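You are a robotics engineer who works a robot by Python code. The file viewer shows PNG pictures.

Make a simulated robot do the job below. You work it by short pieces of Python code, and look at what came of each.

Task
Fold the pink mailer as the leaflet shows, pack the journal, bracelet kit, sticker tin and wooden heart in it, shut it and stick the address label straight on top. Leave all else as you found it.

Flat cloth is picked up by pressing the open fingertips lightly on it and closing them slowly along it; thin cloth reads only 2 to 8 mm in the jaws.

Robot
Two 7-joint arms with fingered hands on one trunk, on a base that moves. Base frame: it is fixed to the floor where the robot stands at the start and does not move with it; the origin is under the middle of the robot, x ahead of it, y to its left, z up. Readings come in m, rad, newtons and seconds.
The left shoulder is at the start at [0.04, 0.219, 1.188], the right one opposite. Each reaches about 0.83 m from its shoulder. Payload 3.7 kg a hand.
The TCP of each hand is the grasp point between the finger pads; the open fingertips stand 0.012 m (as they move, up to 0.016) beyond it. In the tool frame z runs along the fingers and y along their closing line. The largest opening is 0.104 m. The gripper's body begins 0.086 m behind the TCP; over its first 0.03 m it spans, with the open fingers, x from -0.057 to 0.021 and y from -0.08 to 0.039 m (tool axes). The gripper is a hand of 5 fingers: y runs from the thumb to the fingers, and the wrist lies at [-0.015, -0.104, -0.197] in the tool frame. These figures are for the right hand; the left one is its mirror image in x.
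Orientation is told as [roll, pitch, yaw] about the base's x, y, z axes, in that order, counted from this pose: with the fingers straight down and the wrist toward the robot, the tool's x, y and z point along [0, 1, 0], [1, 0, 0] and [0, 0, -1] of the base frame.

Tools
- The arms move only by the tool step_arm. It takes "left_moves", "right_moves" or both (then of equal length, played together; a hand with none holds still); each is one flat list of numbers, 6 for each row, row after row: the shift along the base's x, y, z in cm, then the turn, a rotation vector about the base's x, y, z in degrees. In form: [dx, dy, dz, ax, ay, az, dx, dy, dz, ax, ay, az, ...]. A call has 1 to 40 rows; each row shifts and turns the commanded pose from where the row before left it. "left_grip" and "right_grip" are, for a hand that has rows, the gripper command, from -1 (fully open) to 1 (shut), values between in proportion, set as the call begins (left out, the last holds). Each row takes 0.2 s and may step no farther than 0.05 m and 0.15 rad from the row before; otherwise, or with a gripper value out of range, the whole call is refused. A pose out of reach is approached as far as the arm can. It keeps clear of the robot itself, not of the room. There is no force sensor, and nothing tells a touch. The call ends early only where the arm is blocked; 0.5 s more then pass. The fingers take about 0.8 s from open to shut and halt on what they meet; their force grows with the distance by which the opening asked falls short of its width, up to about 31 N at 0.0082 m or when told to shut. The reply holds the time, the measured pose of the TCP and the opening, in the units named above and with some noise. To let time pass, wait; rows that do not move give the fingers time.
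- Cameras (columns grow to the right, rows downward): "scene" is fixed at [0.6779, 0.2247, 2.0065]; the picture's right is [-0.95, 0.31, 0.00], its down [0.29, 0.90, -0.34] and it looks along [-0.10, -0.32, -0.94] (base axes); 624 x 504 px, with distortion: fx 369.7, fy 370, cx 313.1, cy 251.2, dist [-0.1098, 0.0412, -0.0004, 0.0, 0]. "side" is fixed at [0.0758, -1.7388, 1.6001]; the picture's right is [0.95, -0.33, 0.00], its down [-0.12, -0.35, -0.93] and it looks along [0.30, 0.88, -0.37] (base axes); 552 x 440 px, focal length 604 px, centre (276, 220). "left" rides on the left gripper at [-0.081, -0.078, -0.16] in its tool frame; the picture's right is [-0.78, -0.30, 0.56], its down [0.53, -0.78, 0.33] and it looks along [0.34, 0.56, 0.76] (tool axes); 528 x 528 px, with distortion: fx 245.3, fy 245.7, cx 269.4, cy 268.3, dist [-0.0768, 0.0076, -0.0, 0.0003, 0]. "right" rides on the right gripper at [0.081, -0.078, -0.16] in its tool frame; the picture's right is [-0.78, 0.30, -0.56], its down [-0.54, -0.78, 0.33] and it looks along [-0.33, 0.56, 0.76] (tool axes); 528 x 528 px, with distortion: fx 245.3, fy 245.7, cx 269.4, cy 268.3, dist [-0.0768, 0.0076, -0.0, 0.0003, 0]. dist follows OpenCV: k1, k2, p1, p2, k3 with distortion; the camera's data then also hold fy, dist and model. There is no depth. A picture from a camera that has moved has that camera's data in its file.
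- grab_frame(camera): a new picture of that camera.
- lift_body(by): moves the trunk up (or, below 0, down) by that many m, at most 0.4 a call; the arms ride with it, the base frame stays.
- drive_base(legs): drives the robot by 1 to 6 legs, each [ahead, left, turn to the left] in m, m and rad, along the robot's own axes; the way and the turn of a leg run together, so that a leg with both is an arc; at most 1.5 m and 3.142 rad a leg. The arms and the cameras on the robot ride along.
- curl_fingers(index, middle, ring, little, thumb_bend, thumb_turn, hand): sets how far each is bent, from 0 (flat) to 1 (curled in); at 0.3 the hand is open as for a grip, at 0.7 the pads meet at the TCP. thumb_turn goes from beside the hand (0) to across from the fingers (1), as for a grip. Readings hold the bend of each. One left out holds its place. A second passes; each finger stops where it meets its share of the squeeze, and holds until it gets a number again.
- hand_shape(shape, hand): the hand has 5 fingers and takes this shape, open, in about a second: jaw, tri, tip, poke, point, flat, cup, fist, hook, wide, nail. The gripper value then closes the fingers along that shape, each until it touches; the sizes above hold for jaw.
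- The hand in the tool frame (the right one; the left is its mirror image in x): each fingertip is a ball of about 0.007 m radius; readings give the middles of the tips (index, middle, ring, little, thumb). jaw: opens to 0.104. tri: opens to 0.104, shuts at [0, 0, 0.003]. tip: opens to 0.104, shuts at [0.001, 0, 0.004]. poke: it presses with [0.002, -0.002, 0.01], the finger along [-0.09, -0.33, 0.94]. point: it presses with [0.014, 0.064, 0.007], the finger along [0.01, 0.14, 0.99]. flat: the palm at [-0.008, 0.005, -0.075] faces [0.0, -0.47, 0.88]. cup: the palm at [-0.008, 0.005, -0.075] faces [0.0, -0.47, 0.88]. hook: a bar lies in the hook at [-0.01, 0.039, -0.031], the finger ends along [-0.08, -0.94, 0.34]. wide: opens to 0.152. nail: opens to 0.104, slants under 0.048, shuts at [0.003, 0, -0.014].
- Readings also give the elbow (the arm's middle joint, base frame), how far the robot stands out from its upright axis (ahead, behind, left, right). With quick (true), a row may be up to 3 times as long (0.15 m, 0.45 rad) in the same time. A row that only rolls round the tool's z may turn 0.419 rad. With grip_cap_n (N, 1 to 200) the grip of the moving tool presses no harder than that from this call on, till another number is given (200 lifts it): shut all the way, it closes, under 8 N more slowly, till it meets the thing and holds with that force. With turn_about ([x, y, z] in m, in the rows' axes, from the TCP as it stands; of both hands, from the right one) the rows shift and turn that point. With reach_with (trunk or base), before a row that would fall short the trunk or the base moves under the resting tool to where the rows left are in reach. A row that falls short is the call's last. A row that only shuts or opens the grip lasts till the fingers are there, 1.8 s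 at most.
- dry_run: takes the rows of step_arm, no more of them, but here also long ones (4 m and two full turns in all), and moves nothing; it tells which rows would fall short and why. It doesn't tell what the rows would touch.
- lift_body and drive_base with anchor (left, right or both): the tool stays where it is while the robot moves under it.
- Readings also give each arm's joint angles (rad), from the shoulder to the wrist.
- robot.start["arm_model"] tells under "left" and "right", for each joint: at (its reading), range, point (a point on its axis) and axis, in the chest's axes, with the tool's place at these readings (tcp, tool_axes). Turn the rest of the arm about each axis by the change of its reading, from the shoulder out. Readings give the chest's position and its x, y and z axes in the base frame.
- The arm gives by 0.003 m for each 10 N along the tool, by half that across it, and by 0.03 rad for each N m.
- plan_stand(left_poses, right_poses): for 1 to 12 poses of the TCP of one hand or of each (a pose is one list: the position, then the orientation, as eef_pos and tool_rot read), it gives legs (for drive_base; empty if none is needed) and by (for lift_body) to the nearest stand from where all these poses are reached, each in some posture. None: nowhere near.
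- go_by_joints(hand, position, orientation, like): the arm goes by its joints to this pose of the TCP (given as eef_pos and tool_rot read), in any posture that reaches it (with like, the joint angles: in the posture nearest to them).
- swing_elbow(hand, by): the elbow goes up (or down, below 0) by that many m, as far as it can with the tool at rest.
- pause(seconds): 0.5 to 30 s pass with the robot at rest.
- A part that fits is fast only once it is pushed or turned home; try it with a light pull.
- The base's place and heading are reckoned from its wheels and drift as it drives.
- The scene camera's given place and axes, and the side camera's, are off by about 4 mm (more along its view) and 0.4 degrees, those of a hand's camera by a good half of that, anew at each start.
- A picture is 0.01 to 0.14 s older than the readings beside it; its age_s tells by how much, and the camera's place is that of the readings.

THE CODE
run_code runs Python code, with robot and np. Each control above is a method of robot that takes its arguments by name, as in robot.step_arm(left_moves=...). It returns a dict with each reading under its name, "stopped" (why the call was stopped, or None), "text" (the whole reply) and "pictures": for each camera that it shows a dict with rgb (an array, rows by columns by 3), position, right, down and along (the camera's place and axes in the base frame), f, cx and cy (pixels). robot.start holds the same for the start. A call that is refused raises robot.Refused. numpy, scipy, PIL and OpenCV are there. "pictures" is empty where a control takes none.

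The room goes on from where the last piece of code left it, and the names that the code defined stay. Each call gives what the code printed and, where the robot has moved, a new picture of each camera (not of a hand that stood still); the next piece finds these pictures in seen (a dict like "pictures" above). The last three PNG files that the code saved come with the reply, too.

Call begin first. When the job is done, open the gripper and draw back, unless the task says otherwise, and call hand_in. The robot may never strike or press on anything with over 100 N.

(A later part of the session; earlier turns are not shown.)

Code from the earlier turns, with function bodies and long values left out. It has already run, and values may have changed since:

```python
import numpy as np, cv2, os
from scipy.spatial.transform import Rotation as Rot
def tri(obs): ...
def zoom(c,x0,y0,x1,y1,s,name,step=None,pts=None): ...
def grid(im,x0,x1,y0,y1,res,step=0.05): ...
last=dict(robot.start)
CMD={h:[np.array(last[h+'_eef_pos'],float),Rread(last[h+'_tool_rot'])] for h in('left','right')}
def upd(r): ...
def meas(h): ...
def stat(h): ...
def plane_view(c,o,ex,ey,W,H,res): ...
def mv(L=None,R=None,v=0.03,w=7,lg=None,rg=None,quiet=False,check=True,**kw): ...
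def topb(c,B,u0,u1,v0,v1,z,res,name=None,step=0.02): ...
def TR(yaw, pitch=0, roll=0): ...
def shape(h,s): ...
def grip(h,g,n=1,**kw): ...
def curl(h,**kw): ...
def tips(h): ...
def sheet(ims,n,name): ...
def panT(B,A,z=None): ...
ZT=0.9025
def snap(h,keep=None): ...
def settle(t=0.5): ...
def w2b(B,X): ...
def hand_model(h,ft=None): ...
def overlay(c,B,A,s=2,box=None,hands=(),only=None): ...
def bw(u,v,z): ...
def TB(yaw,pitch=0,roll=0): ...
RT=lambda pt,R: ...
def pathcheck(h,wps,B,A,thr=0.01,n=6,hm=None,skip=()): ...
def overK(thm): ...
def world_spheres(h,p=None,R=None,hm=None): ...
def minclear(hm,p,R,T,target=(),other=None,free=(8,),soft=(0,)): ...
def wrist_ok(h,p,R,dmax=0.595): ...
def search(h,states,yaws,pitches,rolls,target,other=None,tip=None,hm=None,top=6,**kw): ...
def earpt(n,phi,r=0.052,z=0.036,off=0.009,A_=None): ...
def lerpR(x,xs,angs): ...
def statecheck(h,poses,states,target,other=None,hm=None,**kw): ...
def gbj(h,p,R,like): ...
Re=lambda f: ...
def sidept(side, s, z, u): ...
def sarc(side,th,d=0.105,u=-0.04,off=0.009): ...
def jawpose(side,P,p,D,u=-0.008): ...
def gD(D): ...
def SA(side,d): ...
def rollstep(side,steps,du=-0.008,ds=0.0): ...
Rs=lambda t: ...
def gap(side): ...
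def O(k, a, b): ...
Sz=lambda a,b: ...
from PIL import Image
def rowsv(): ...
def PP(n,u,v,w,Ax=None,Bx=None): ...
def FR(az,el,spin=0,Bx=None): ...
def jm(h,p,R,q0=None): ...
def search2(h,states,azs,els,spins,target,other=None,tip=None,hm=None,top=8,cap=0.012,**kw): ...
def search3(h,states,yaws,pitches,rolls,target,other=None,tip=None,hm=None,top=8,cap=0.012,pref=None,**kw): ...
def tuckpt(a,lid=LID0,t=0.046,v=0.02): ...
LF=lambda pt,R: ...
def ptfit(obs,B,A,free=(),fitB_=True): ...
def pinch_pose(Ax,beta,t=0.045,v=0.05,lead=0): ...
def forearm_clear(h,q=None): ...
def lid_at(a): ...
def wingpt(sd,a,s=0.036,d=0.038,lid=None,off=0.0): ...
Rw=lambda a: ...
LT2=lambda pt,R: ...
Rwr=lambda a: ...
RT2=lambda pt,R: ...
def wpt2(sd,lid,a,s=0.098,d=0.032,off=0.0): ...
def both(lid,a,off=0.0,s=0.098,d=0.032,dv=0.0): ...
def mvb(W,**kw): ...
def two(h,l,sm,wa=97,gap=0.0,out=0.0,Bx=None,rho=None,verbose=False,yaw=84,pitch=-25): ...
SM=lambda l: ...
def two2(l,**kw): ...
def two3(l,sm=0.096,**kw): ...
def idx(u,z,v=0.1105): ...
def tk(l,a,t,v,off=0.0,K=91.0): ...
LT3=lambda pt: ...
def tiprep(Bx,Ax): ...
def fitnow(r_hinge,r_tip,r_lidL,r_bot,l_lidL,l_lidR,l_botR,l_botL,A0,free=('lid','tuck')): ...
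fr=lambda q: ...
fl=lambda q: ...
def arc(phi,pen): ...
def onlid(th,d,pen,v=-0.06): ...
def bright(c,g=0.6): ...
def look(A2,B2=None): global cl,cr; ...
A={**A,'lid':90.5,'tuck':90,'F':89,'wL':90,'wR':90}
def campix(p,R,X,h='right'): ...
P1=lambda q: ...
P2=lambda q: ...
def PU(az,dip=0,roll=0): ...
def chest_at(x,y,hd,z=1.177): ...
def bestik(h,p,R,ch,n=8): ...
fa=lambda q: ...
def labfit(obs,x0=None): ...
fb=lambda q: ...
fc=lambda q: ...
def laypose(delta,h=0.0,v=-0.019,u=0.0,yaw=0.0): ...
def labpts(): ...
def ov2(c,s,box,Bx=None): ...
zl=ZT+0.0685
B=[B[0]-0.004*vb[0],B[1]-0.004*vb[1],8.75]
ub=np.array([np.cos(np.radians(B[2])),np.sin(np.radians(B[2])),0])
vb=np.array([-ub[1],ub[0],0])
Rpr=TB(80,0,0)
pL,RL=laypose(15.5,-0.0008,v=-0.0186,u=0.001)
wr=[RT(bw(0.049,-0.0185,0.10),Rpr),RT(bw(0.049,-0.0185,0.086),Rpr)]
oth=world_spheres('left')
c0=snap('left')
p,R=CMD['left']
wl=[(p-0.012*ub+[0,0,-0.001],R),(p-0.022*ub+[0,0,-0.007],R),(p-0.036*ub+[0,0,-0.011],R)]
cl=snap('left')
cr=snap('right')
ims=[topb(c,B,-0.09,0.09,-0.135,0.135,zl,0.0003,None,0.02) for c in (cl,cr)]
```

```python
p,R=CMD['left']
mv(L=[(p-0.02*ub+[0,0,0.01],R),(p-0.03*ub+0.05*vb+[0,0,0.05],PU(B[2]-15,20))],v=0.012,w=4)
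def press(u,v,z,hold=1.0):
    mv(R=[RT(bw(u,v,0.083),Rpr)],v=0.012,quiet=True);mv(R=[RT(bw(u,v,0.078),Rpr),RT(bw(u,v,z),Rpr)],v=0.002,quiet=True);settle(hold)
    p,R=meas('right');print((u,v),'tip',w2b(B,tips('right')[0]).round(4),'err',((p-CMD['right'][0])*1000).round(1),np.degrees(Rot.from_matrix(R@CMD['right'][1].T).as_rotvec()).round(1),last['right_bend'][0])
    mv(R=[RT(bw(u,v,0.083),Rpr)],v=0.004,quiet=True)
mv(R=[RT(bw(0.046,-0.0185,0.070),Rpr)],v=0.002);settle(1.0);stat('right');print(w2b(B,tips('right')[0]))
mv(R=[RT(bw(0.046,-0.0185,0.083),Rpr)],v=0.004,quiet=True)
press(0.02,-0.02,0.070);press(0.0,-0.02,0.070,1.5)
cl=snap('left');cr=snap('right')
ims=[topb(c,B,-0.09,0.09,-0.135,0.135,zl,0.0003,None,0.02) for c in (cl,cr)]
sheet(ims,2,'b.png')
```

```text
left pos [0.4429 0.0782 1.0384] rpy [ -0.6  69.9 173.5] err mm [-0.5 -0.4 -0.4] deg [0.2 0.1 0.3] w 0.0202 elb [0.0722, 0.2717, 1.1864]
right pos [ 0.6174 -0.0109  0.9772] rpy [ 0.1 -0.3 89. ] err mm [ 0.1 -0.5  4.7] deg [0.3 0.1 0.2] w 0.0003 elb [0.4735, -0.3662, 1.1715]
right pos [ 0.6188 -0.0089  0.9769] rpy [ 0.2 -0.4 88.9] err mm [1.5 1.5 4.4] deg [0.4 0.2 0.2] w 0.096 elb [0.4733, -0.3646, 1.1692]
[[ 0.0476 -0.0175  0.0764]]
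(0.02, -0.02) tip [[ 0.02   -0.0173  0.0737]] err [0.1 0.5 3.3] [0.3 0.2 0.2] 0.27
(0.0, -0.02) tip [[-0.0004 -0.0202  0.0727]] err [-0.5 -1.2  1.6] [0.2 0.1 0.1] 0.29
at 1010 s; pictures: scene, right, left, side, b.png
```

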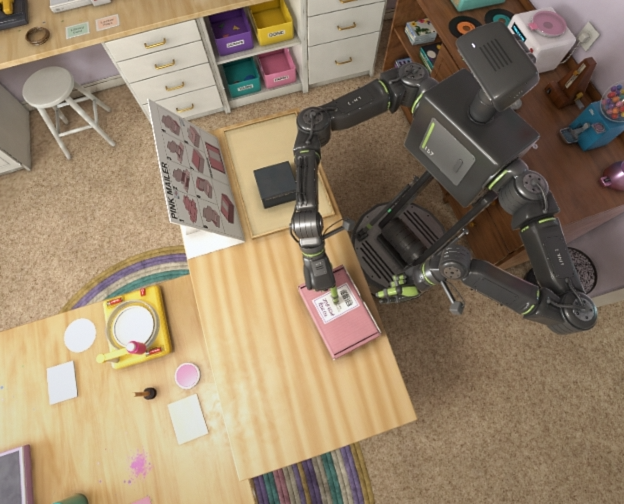

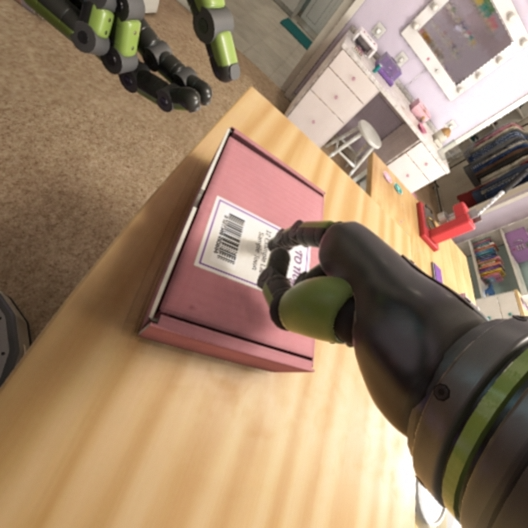

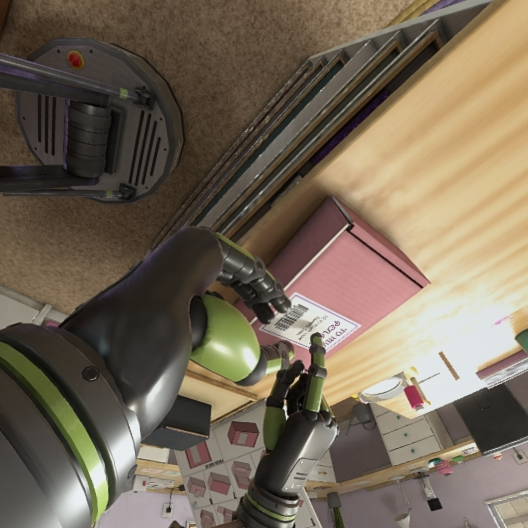

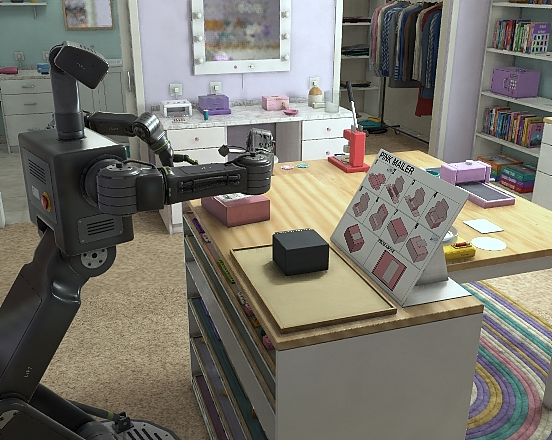

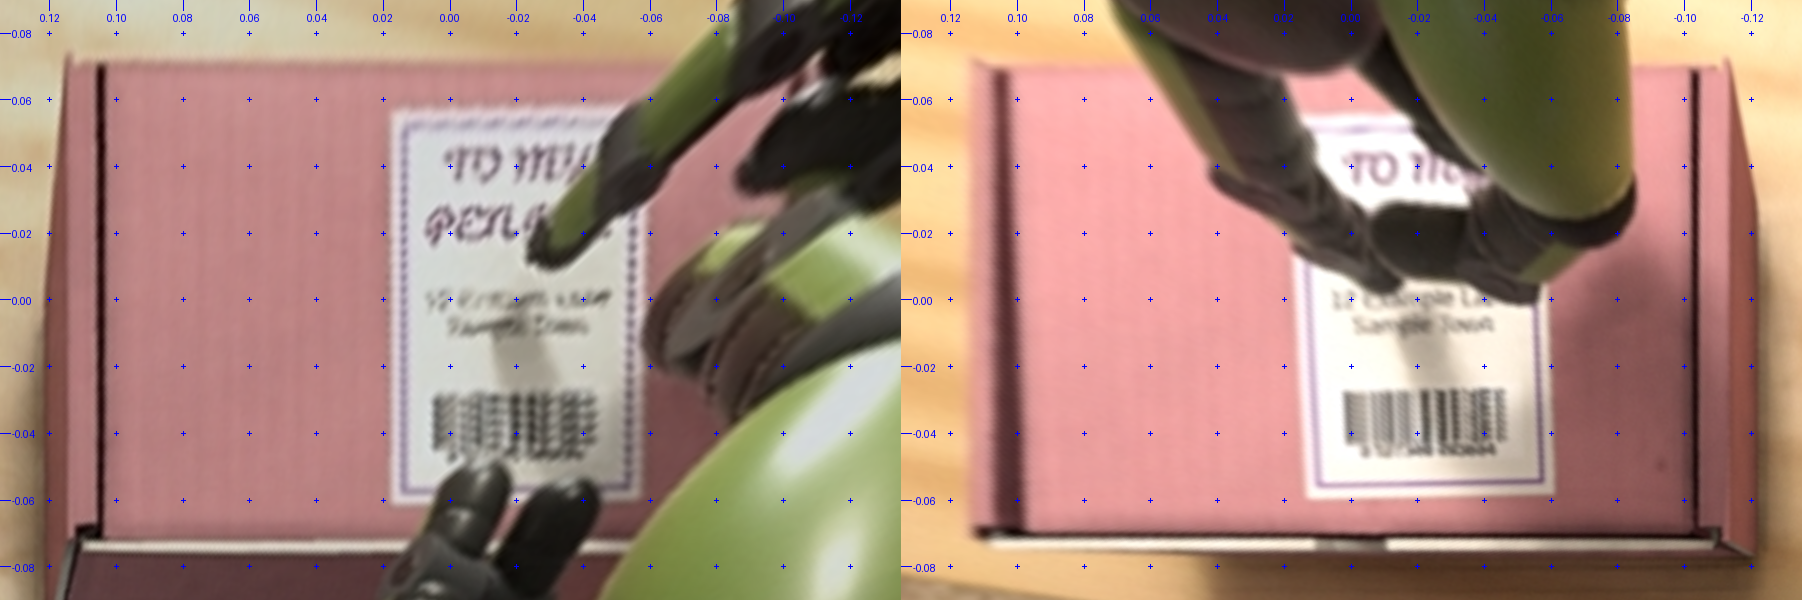

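```python
mv(R=[RT(bw(0.03,-0.04,0.12),Rpr),RT(bw(0.06,-0.075,0.105),TB(85,-15,0))],v=0.012);settle(0.8)
cl=snap('left');cr=snap('right')
A3={**A,'lid':92.5}
def labov(c,s,box,Ax,lab=None):
    im=overlay(bright(c,.85),B,Ax,s,box,only=('lid',));return im
zoom(bright(cr,.85),100,110,330,340,4,'a.png',20);zoom(bright(cl,.85),240,180,440,380,4.6,'b.png',20)
sheet([labov(cr,4,(100,110,330,340),A3),labov(cl,4.6,(240,180,440,380),A3)],2,'c.png')
```

```text
right pos [ 0.6445 -0.0615  0.9911] rpy [  0.2 -15.1  94. ] err mm [-0.5 -0.8 -0.3] deg [0.1 0.2 0.3] w 0.0 elb [0.4777, -0.4336, 1.1325]
at 1014 s; pictures: scene, right, side, a.png, b.png, c.png
```

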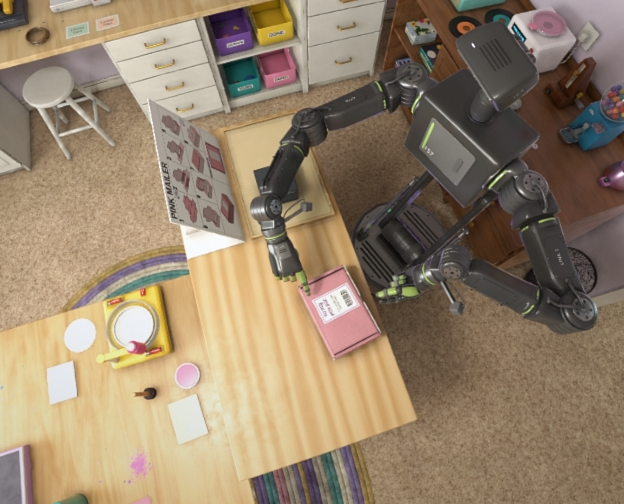

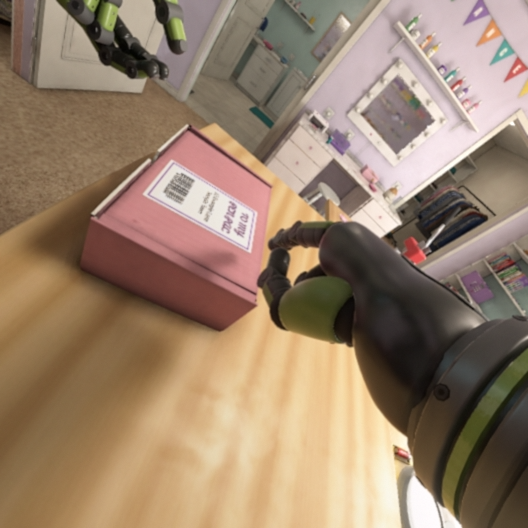

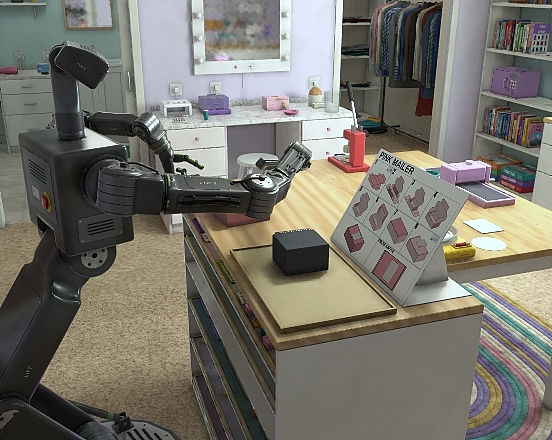

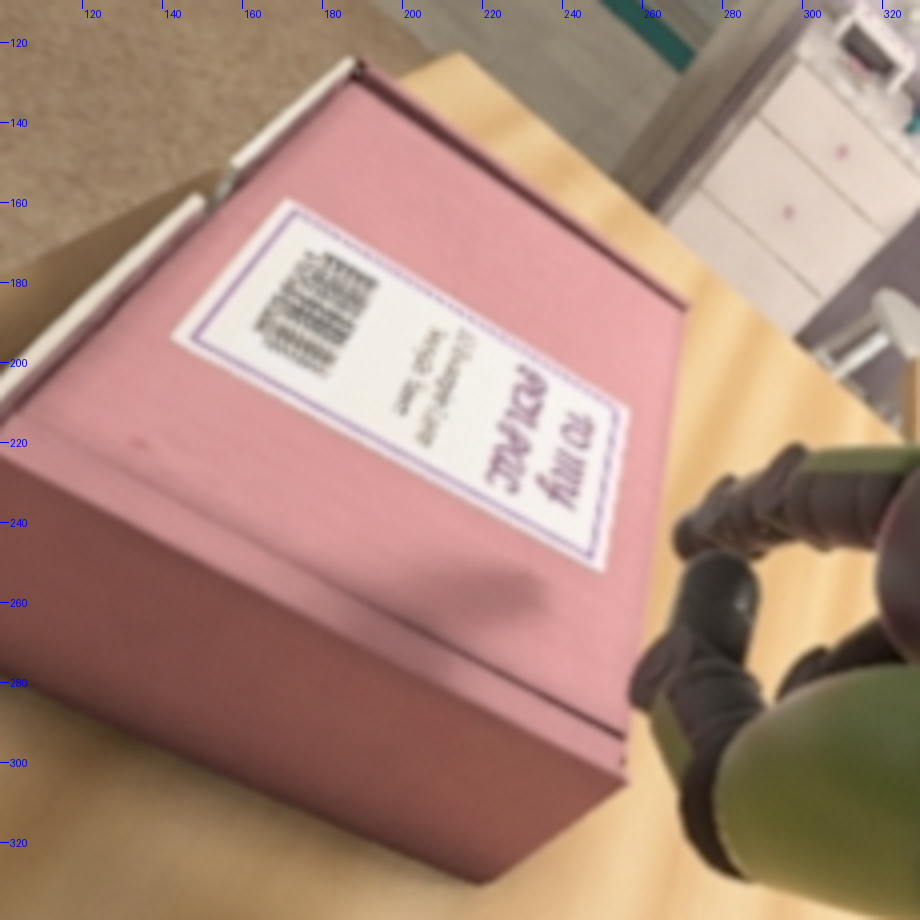

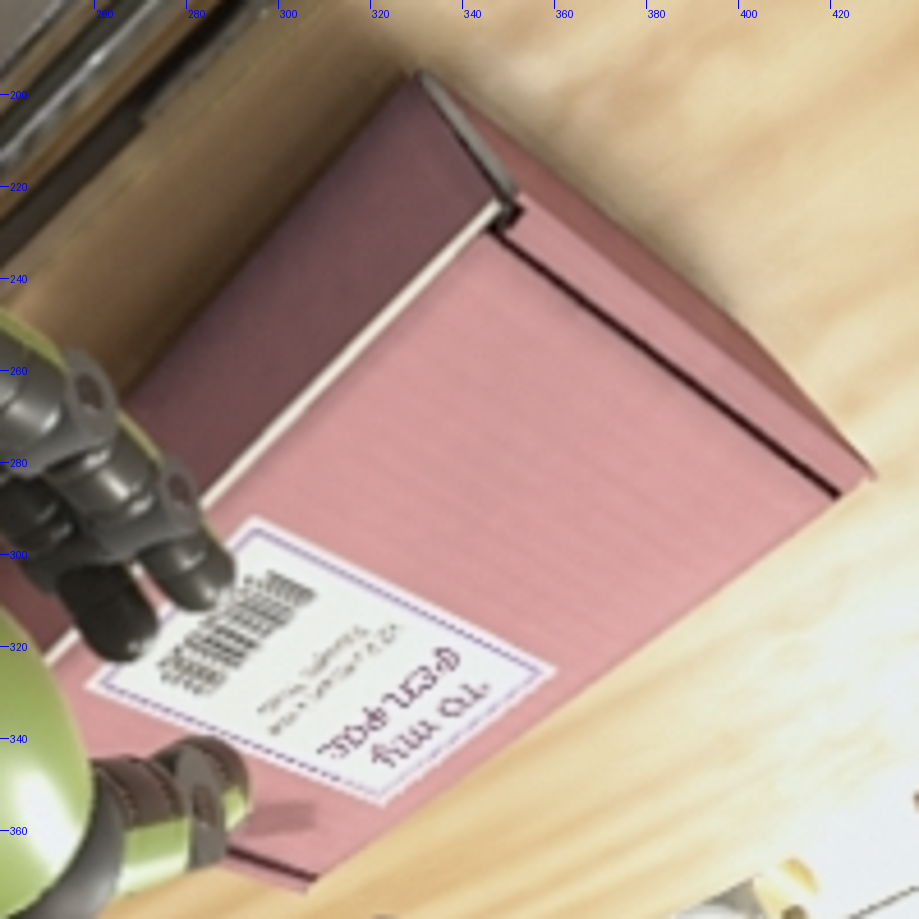

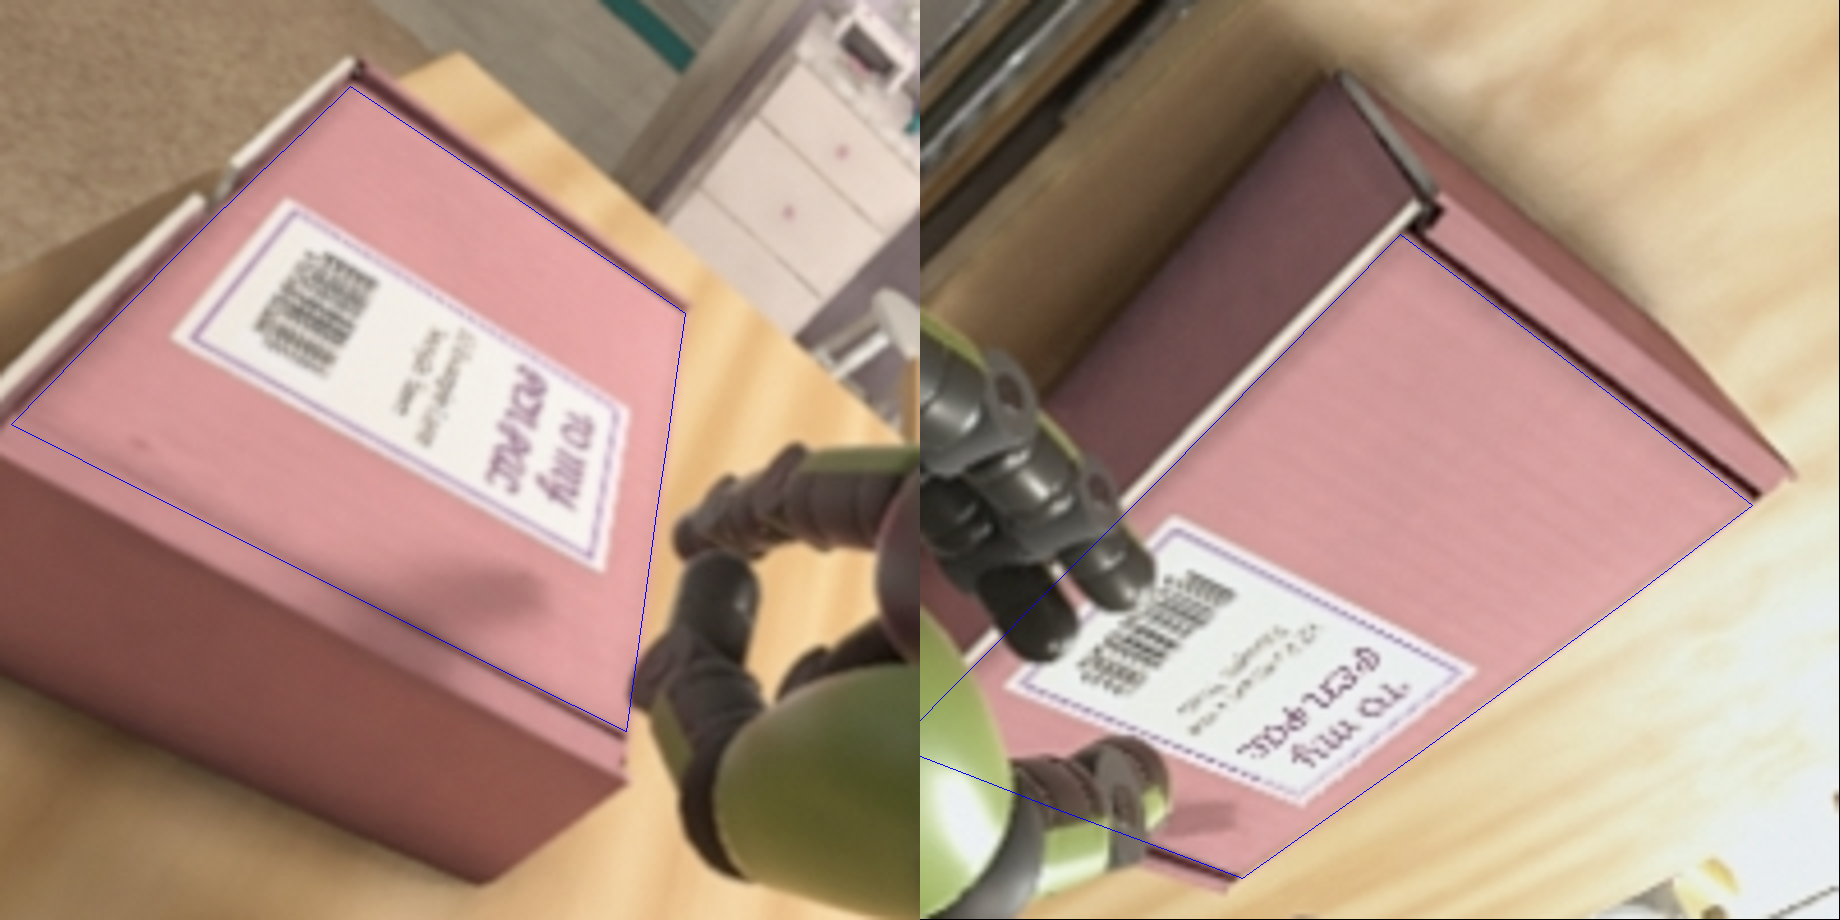

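```python
fr=lambda q:(q[0]/4+99.5,q[1]/4+109.5);fl=lambda q:(q[0]/4.6+239.5,q[1]/4.6+179.5)
Q={}
for k,a,b in (('nl',(286,198),(253,514)),('nr',(170,336),(84,684)),('fl',(631,410),(557,671)),('fr',(604,574),(382,806)),('wallTL',(353,60),(499,202)),('gapBL',(688,307),(840,495)),('gapBR',(624,738),(315,880))):
    X,e=tri([(cr,fr(a)),(cl,fl(b))]);Q[k]=w2b(B,X)[0];print(k,Q[k].round(4),e)
ang=lambda a,b:np.degrees(np.arctan2((b-a)[1],(b-a)[0]))
print('label long',ang(Q['nl'],Q['fl']),ang(Q['nr'],Q['fr']),'short',ang(Q['nr'],Q['nl'])-90,ang(Q['fr'],Q['fl'])-90,'box back',ang(Q['gapBR'],Q['gapBL'])-90)
print('centre',np.mean([Q[k] for k in ('nl','nr','fl','fr')],0),'box v',(Q['gapBL'][1]+Q['gapBR'][1])/2)
```

```text
nl [-0.0581  0.0155  0.0646] [0.0005, 0.0005]
nr [-0.0567 -0.0595  0.0646] [0.0006, 0.0006]
fl [0.0558 0.0173 0.0694] [0.0006, 0.0006]
fr [ 0.0575 -0.0582  0.0694] [0.0003, 0.0003]
wallTL [-0.0721  0.1104  0.0668] [0.0006, 0.0006]
gapBL [0.071  0.1055 0.0689] [0.0011, 0.0011]
gapBR [ 0.0707 -0.1043  0.0684] [0.0004, 0.0004]
label long 0.9130959223403042 0.6896805192477747 short 1.0615316640738968 1.2556871022870695 box back -0.08400093436823397
centre [-0.0004 -0.0212  0.067 ] box v 0.0005979883043551737
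at 1014 s; pictures: none, as the robot has not moved
```

```python
p,R=CMD['left'];mv(L=[(p+0.04*vb+[0,0,0.02],R)],v=0.02)
mv(R=[RT(bw(0.045,-0.046,0.10),Rpr)],v=0.012)
zlab=lambda u:0.067+u*0.042+0.007
oth=world_spheres('left');print(minclear(hand_model('right'),*RT(bw(-0.044,0.004,0.074),Rpr),panT(B,{**A,'lid':92.4},ZT-0.0012),('lid','tuck','F'),oth))
for u,v,d in ((0.045,-0.046,0.0045),(0.045,0.004,0.0045),(-0.044,0.003,0.003),(-0.044,-0.047,0.003)):
    press(u,v,zlab(u)-d,1.0)
```

```text
left pos [0.4367 0.1193 1.0569] rpy [ -0.1  69.9 173.7] err mm [-0.6  1.1 -1.9] deg [0.  0.1 0. ] w 0.0202 elb [0.0383, 0.2761, 1.1911]
right pos [ 0.6218 -0.0386  1.0034] rpy [ 0.2  0.2 88.7] err mm [ 1.3 -0.8  0.9] deg [-0.2  0.2 -0.1] w 0.0 elb [0.4779, -0.3963, 1.1788]
(np.float64(0.015140435384415833), 'lid:index')
(0.045, -0.046) tip [[ 0.0453 -0.0447  0.0739]] err [-0.3  0.7  2.1] [ 0.3  0.3 -0.1] 0.28
(0.045, 0.004) tip [[0.0446 0.0044 0.0729]] err [-0.2 -0.8  1.8] [0.2 0.4 0.1] 0.28
(-0.044, 0.003) tip [[-0.0447  0.0048  0.071 ]] err [-0.7  0.8  1.8] [ 0.2  0.3 -0.1] 0.28
(-0.044, -0.047) tip [[-0.0443 -0.047   0.0696]] err [-1.1 -0.2  0. ] [0.1 0.3 0. ] 0.29
at 1038 s; pictures: scene, right, left, side
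```

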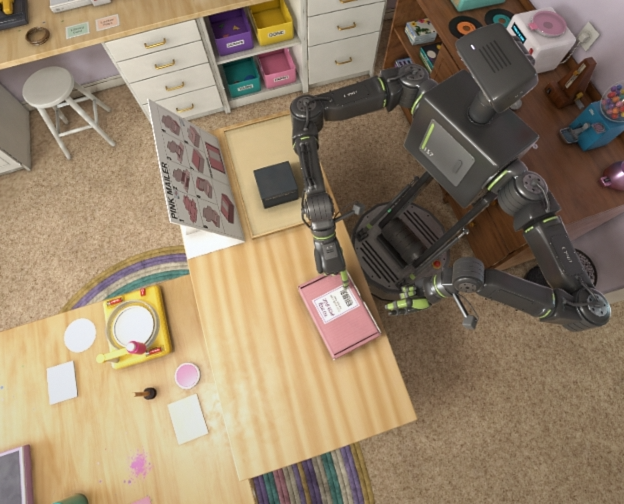

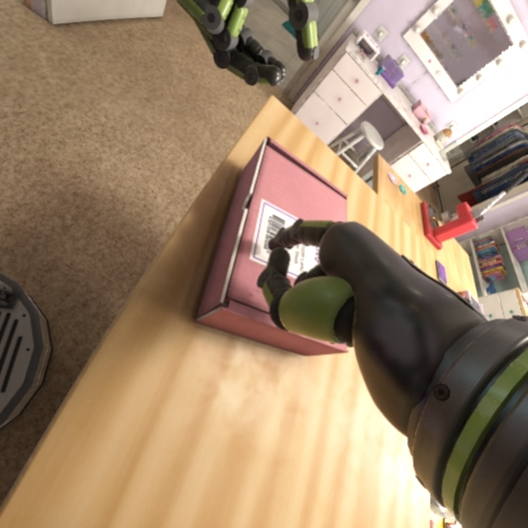

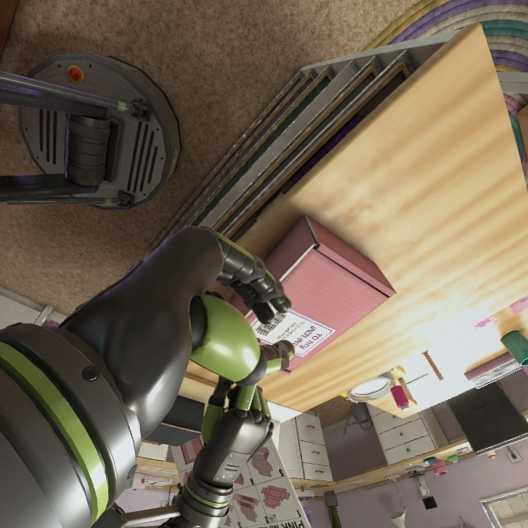

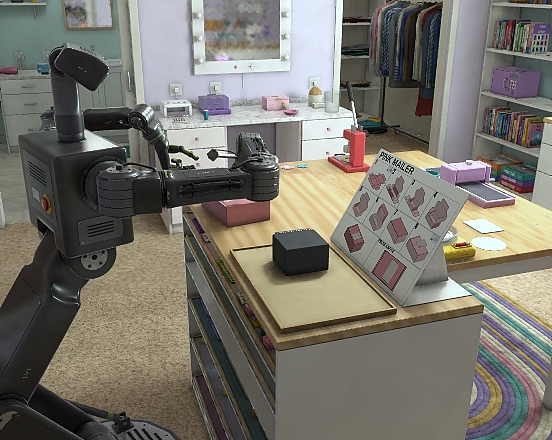

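```python
Rv=TB(85,-15,0);view=[RT(bw(0.03,-0.04,0.12),Rpr),RT(bw(0.06,-0.075,0.105),Rv)]
mv(R=[RT(bw(-0.02,-0.045,0.10),Rpr)]+view,v=0.012);settle(0.8);r_before=snap('right')
mv(R=[RT(bw(0.03,-0.04,0.11),Rpr),RT(bw(0.015,-0.04,0.083),Rpr)],v=0.012,quiet=True)
mv(R=[RT(bw(0.015,-0.04,0.0715),Rpr),RT(bw(0.015,-0.028,0.0715),Rpr)],v=0.002);print(w2b(B,tips('right')[0]))
mv(R=[RT(bw(0.015,-0.028,0.09),Rpr)],v=0.004,quiet=True)
mv(R=view,v=0.012);settle(0.8);cr=snap('right');cl=snap('left');cs=snap('scene')
def lidview(c):
    eu=ub*np.cos(np.radians(2.6))+np.array([0,0,np.sin(np.radians(2.6))]);o=bw(0,0,0.0665)+0.09*eu+0.135*vb
    return grid(plane_view(c,o,-vb,-eu,0.27,0.18,0.0003),-0.09,0.09,-0.135,0.135,0.0003,0.02)
sheet([lidview(r_before),lidview(cr),lidview(cl),lidview(cs)],2,'a.png')
zoom(bright(cr,.85),70,110,310,340,4,'b.png',20)
```

```text
right pos [ 0.6437 -0.06    0.9936] rpy [  0.2 -15.1  93.8] err mm [-1.3  0.7  2.2] deg [0.1 0.2 0.1] w 0.0961 elb [0.4827, -0.4388, 1.1306]
right pos [ 0.5872 -0.0237  0.9753] rpy [ 0.2  0.1 88.7] err mm [-0.9  0.8  1.3] deg [-0.1  0.2 -0.1] w 0.0 elb [0.4806, -0.3975, 1.1625]
[[ 0.0143 -0.0267  0.0741]]
right pos [ 0.6462 -0.0601  0.9918] rpy [  0.1 -14.8  93.4] err mm [1.2 0.6 0.4] deg [-0.2  0.1 -0.3] w 0.0 elb [0.4797, -0.4358, 1.1318]
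at 1050 s; pictures: scene, right, side, a.png, b.png
```

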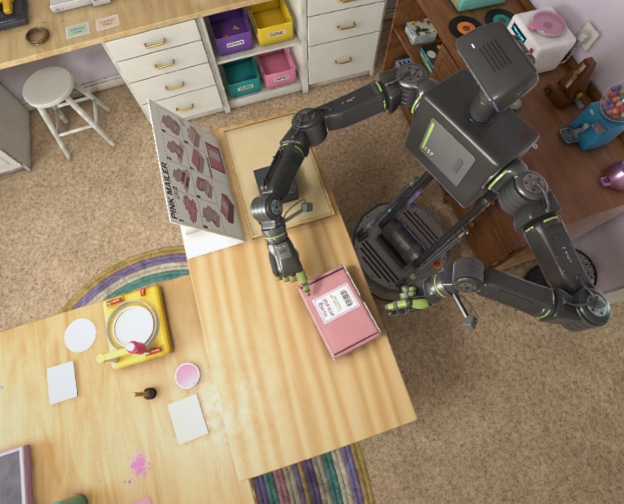

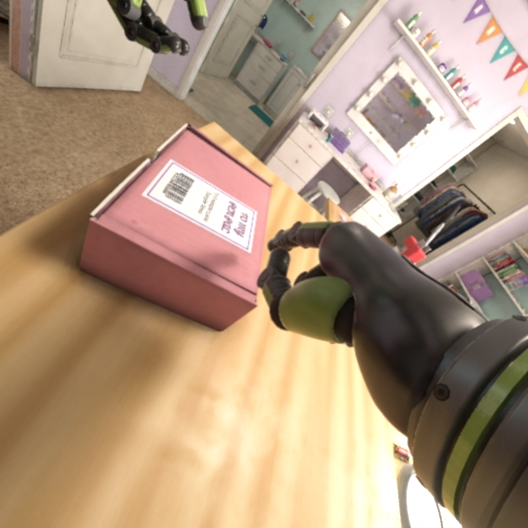

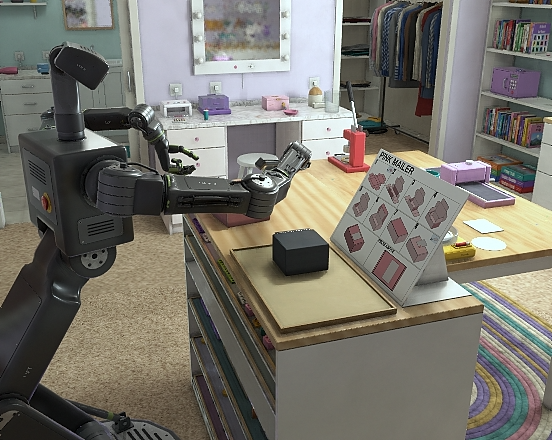

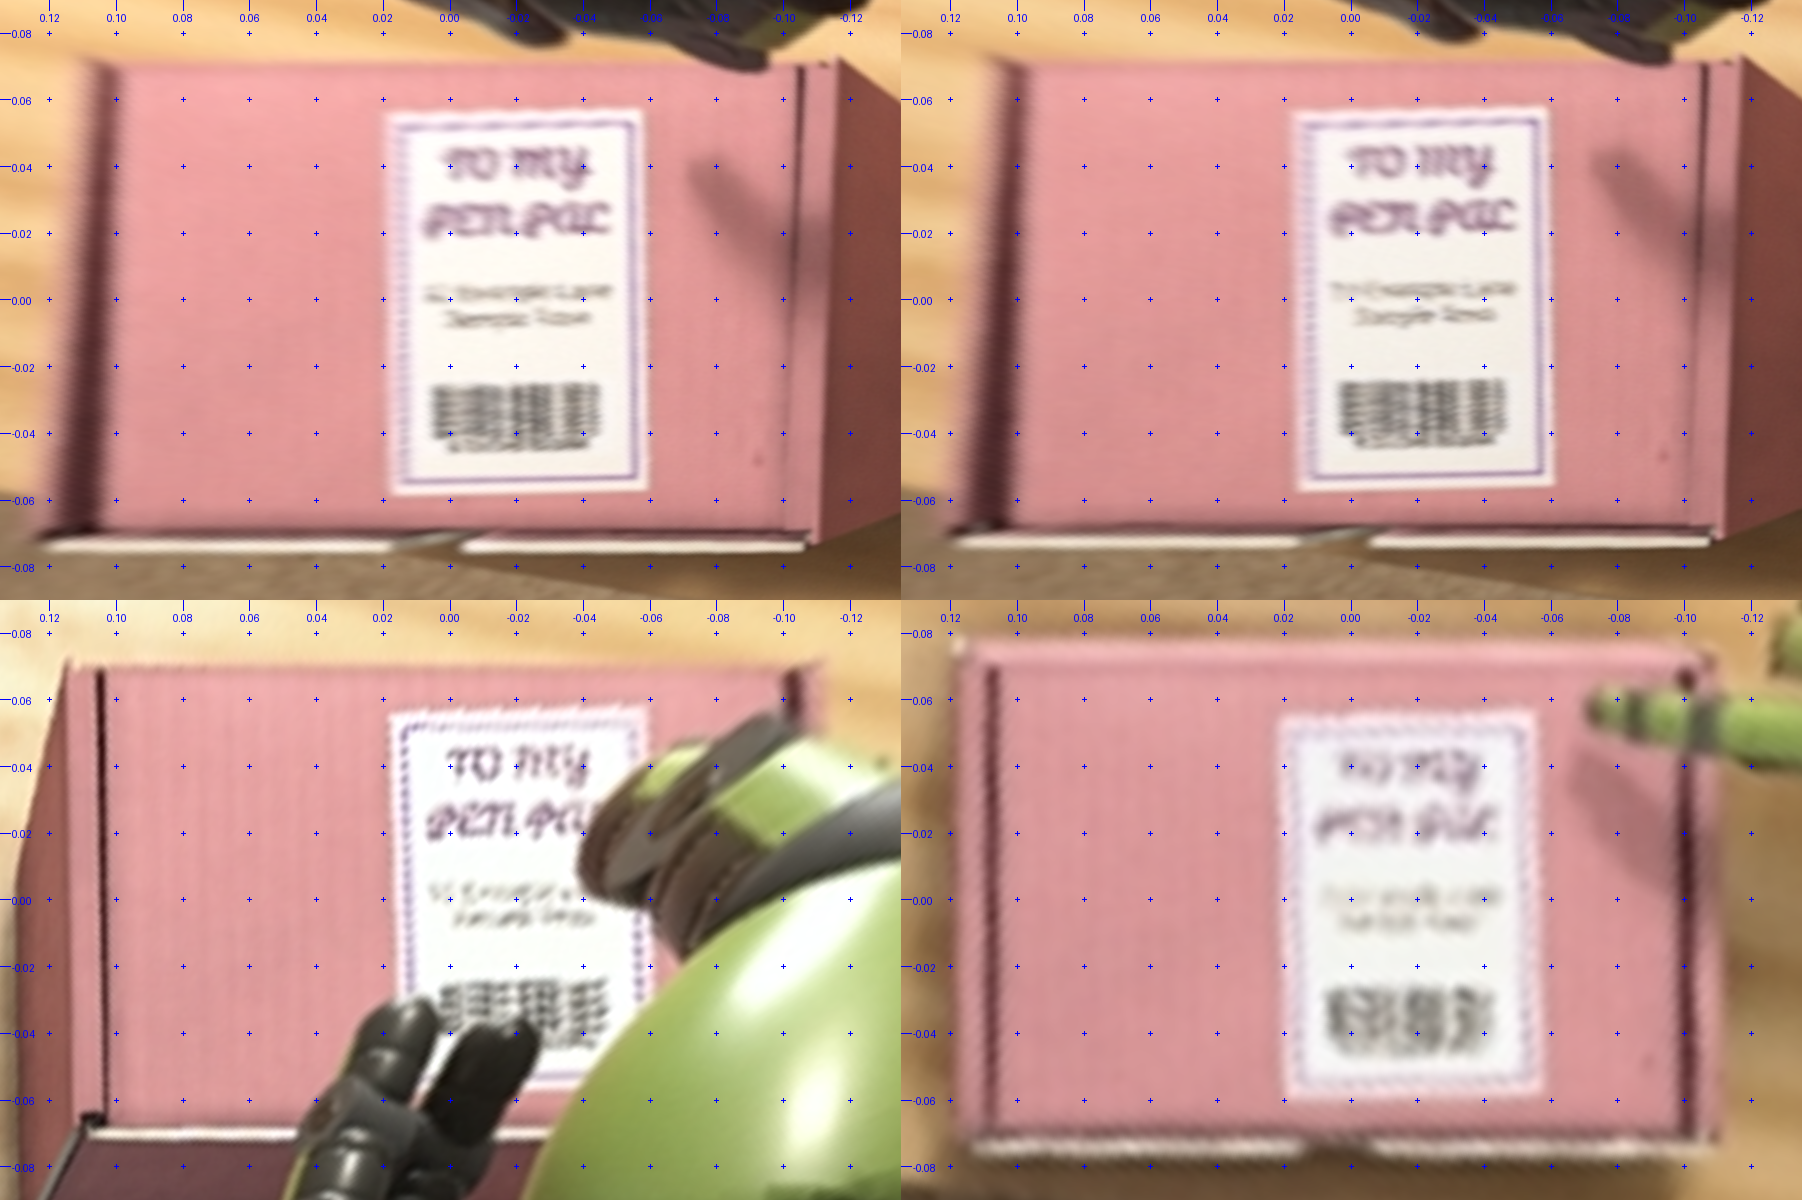

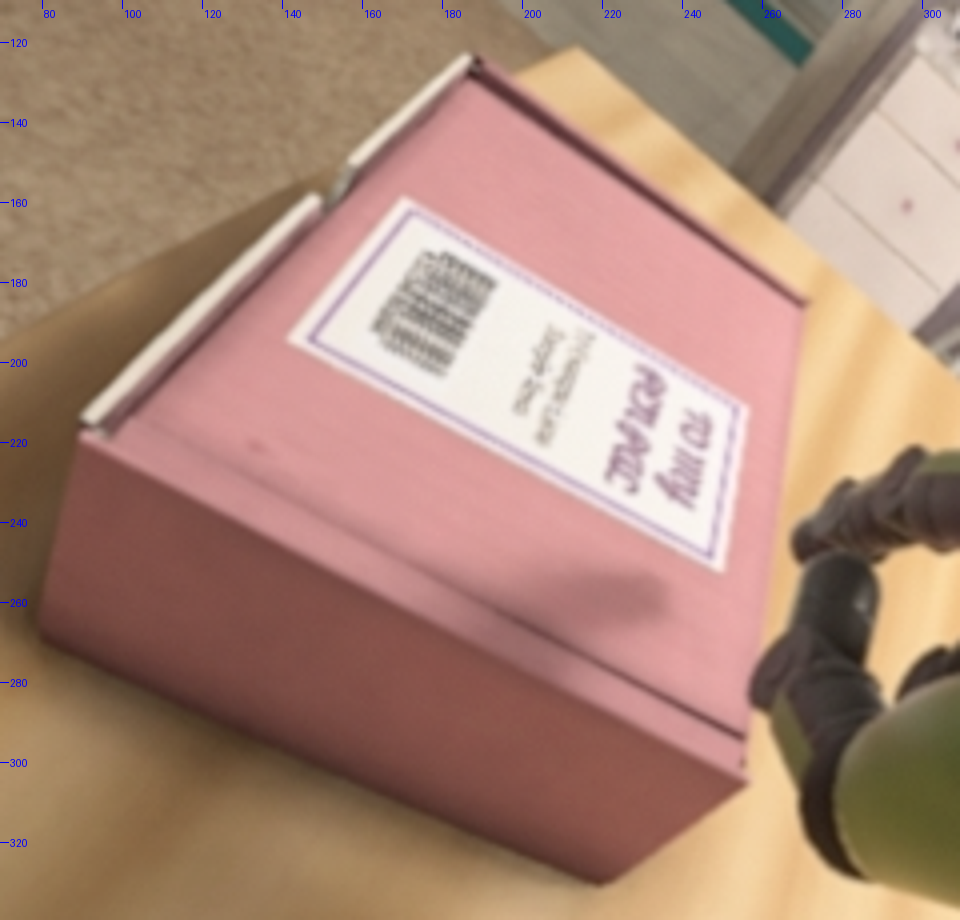

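```python
mv(R=[RT(bw(0.05,-0.10,0.17),TB(75,-10,0)),(np.array([0.50,-0.30,1.15]),TR(50,-10,0)),(np.array([0.42,-0.42,1.17]),TR(35,-10,0))],v=0.025)
p,R=CMD['left'];mv(L=[(np.array([0.40,0.22,1.16]),PU(5,15))],v=0.02)
shape('right','jaw');shape('left','jaw');grip('right',-1,3);grip('left',-1,3,grip_cap_n=200)
s_a=snap('scene');upd(robot.pause(seconds=20));cs=snap('scene');cd=snap('side')
print(last['left_grip_width'],last['right_grip_width'])
st0=robot.start['pictures']
I=lambda c,s:Image.fromarray(np.asarray(c['rgb'])).resize((int(np.asarray(c['rgb']).shape[1]*s),int(np.asarray(c['rgb']).shape[0]*s)),Image.BICUBIC)
sheet([I(st0['scene'],1.55),I(cs,1.55)],2,'a.png');sheet([I(st0['side'],1.75),I(cd,1.75)],2,'b.png')
d=np.abs(cv2.GaussianBlur(np.asarray(st0['scene']['rgb']).astype(np.float32),(3,3),0)-cv2.GaussianBlur(np.asarray(cs['rgb']).astype(np.float32),(3,3),0)).max(2)
sheet([Image.fromarray(np.clip(d*3,0,255).astype(np.uint8)).convert('RGB').resize((967,781)),lidview(cs)],2,'c.png')
```

```text
right pos [ 0.4195 -0.4194  1.1694] rpy [ 0.5 -9.8 34.7] err mm [-0.5  0.6 -0.6] deg [ 0.3  0.5 -0.2] w 0.0 elb [0.2794, -0.7541, 1.1887]
left pos [0.399  0.2184 1.1609] rpy [  -0.1   74.8 -175.3] err mm [-1.  -1.6  0.9] deg [ 0.   0.2 -0.2] w 0.0201 elb [-0.0176, 0.2711, 1.1991]
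0.0968 0.096
at 1084 s; pictures: scene, right, left, side, a.png, b.png, c.png
```

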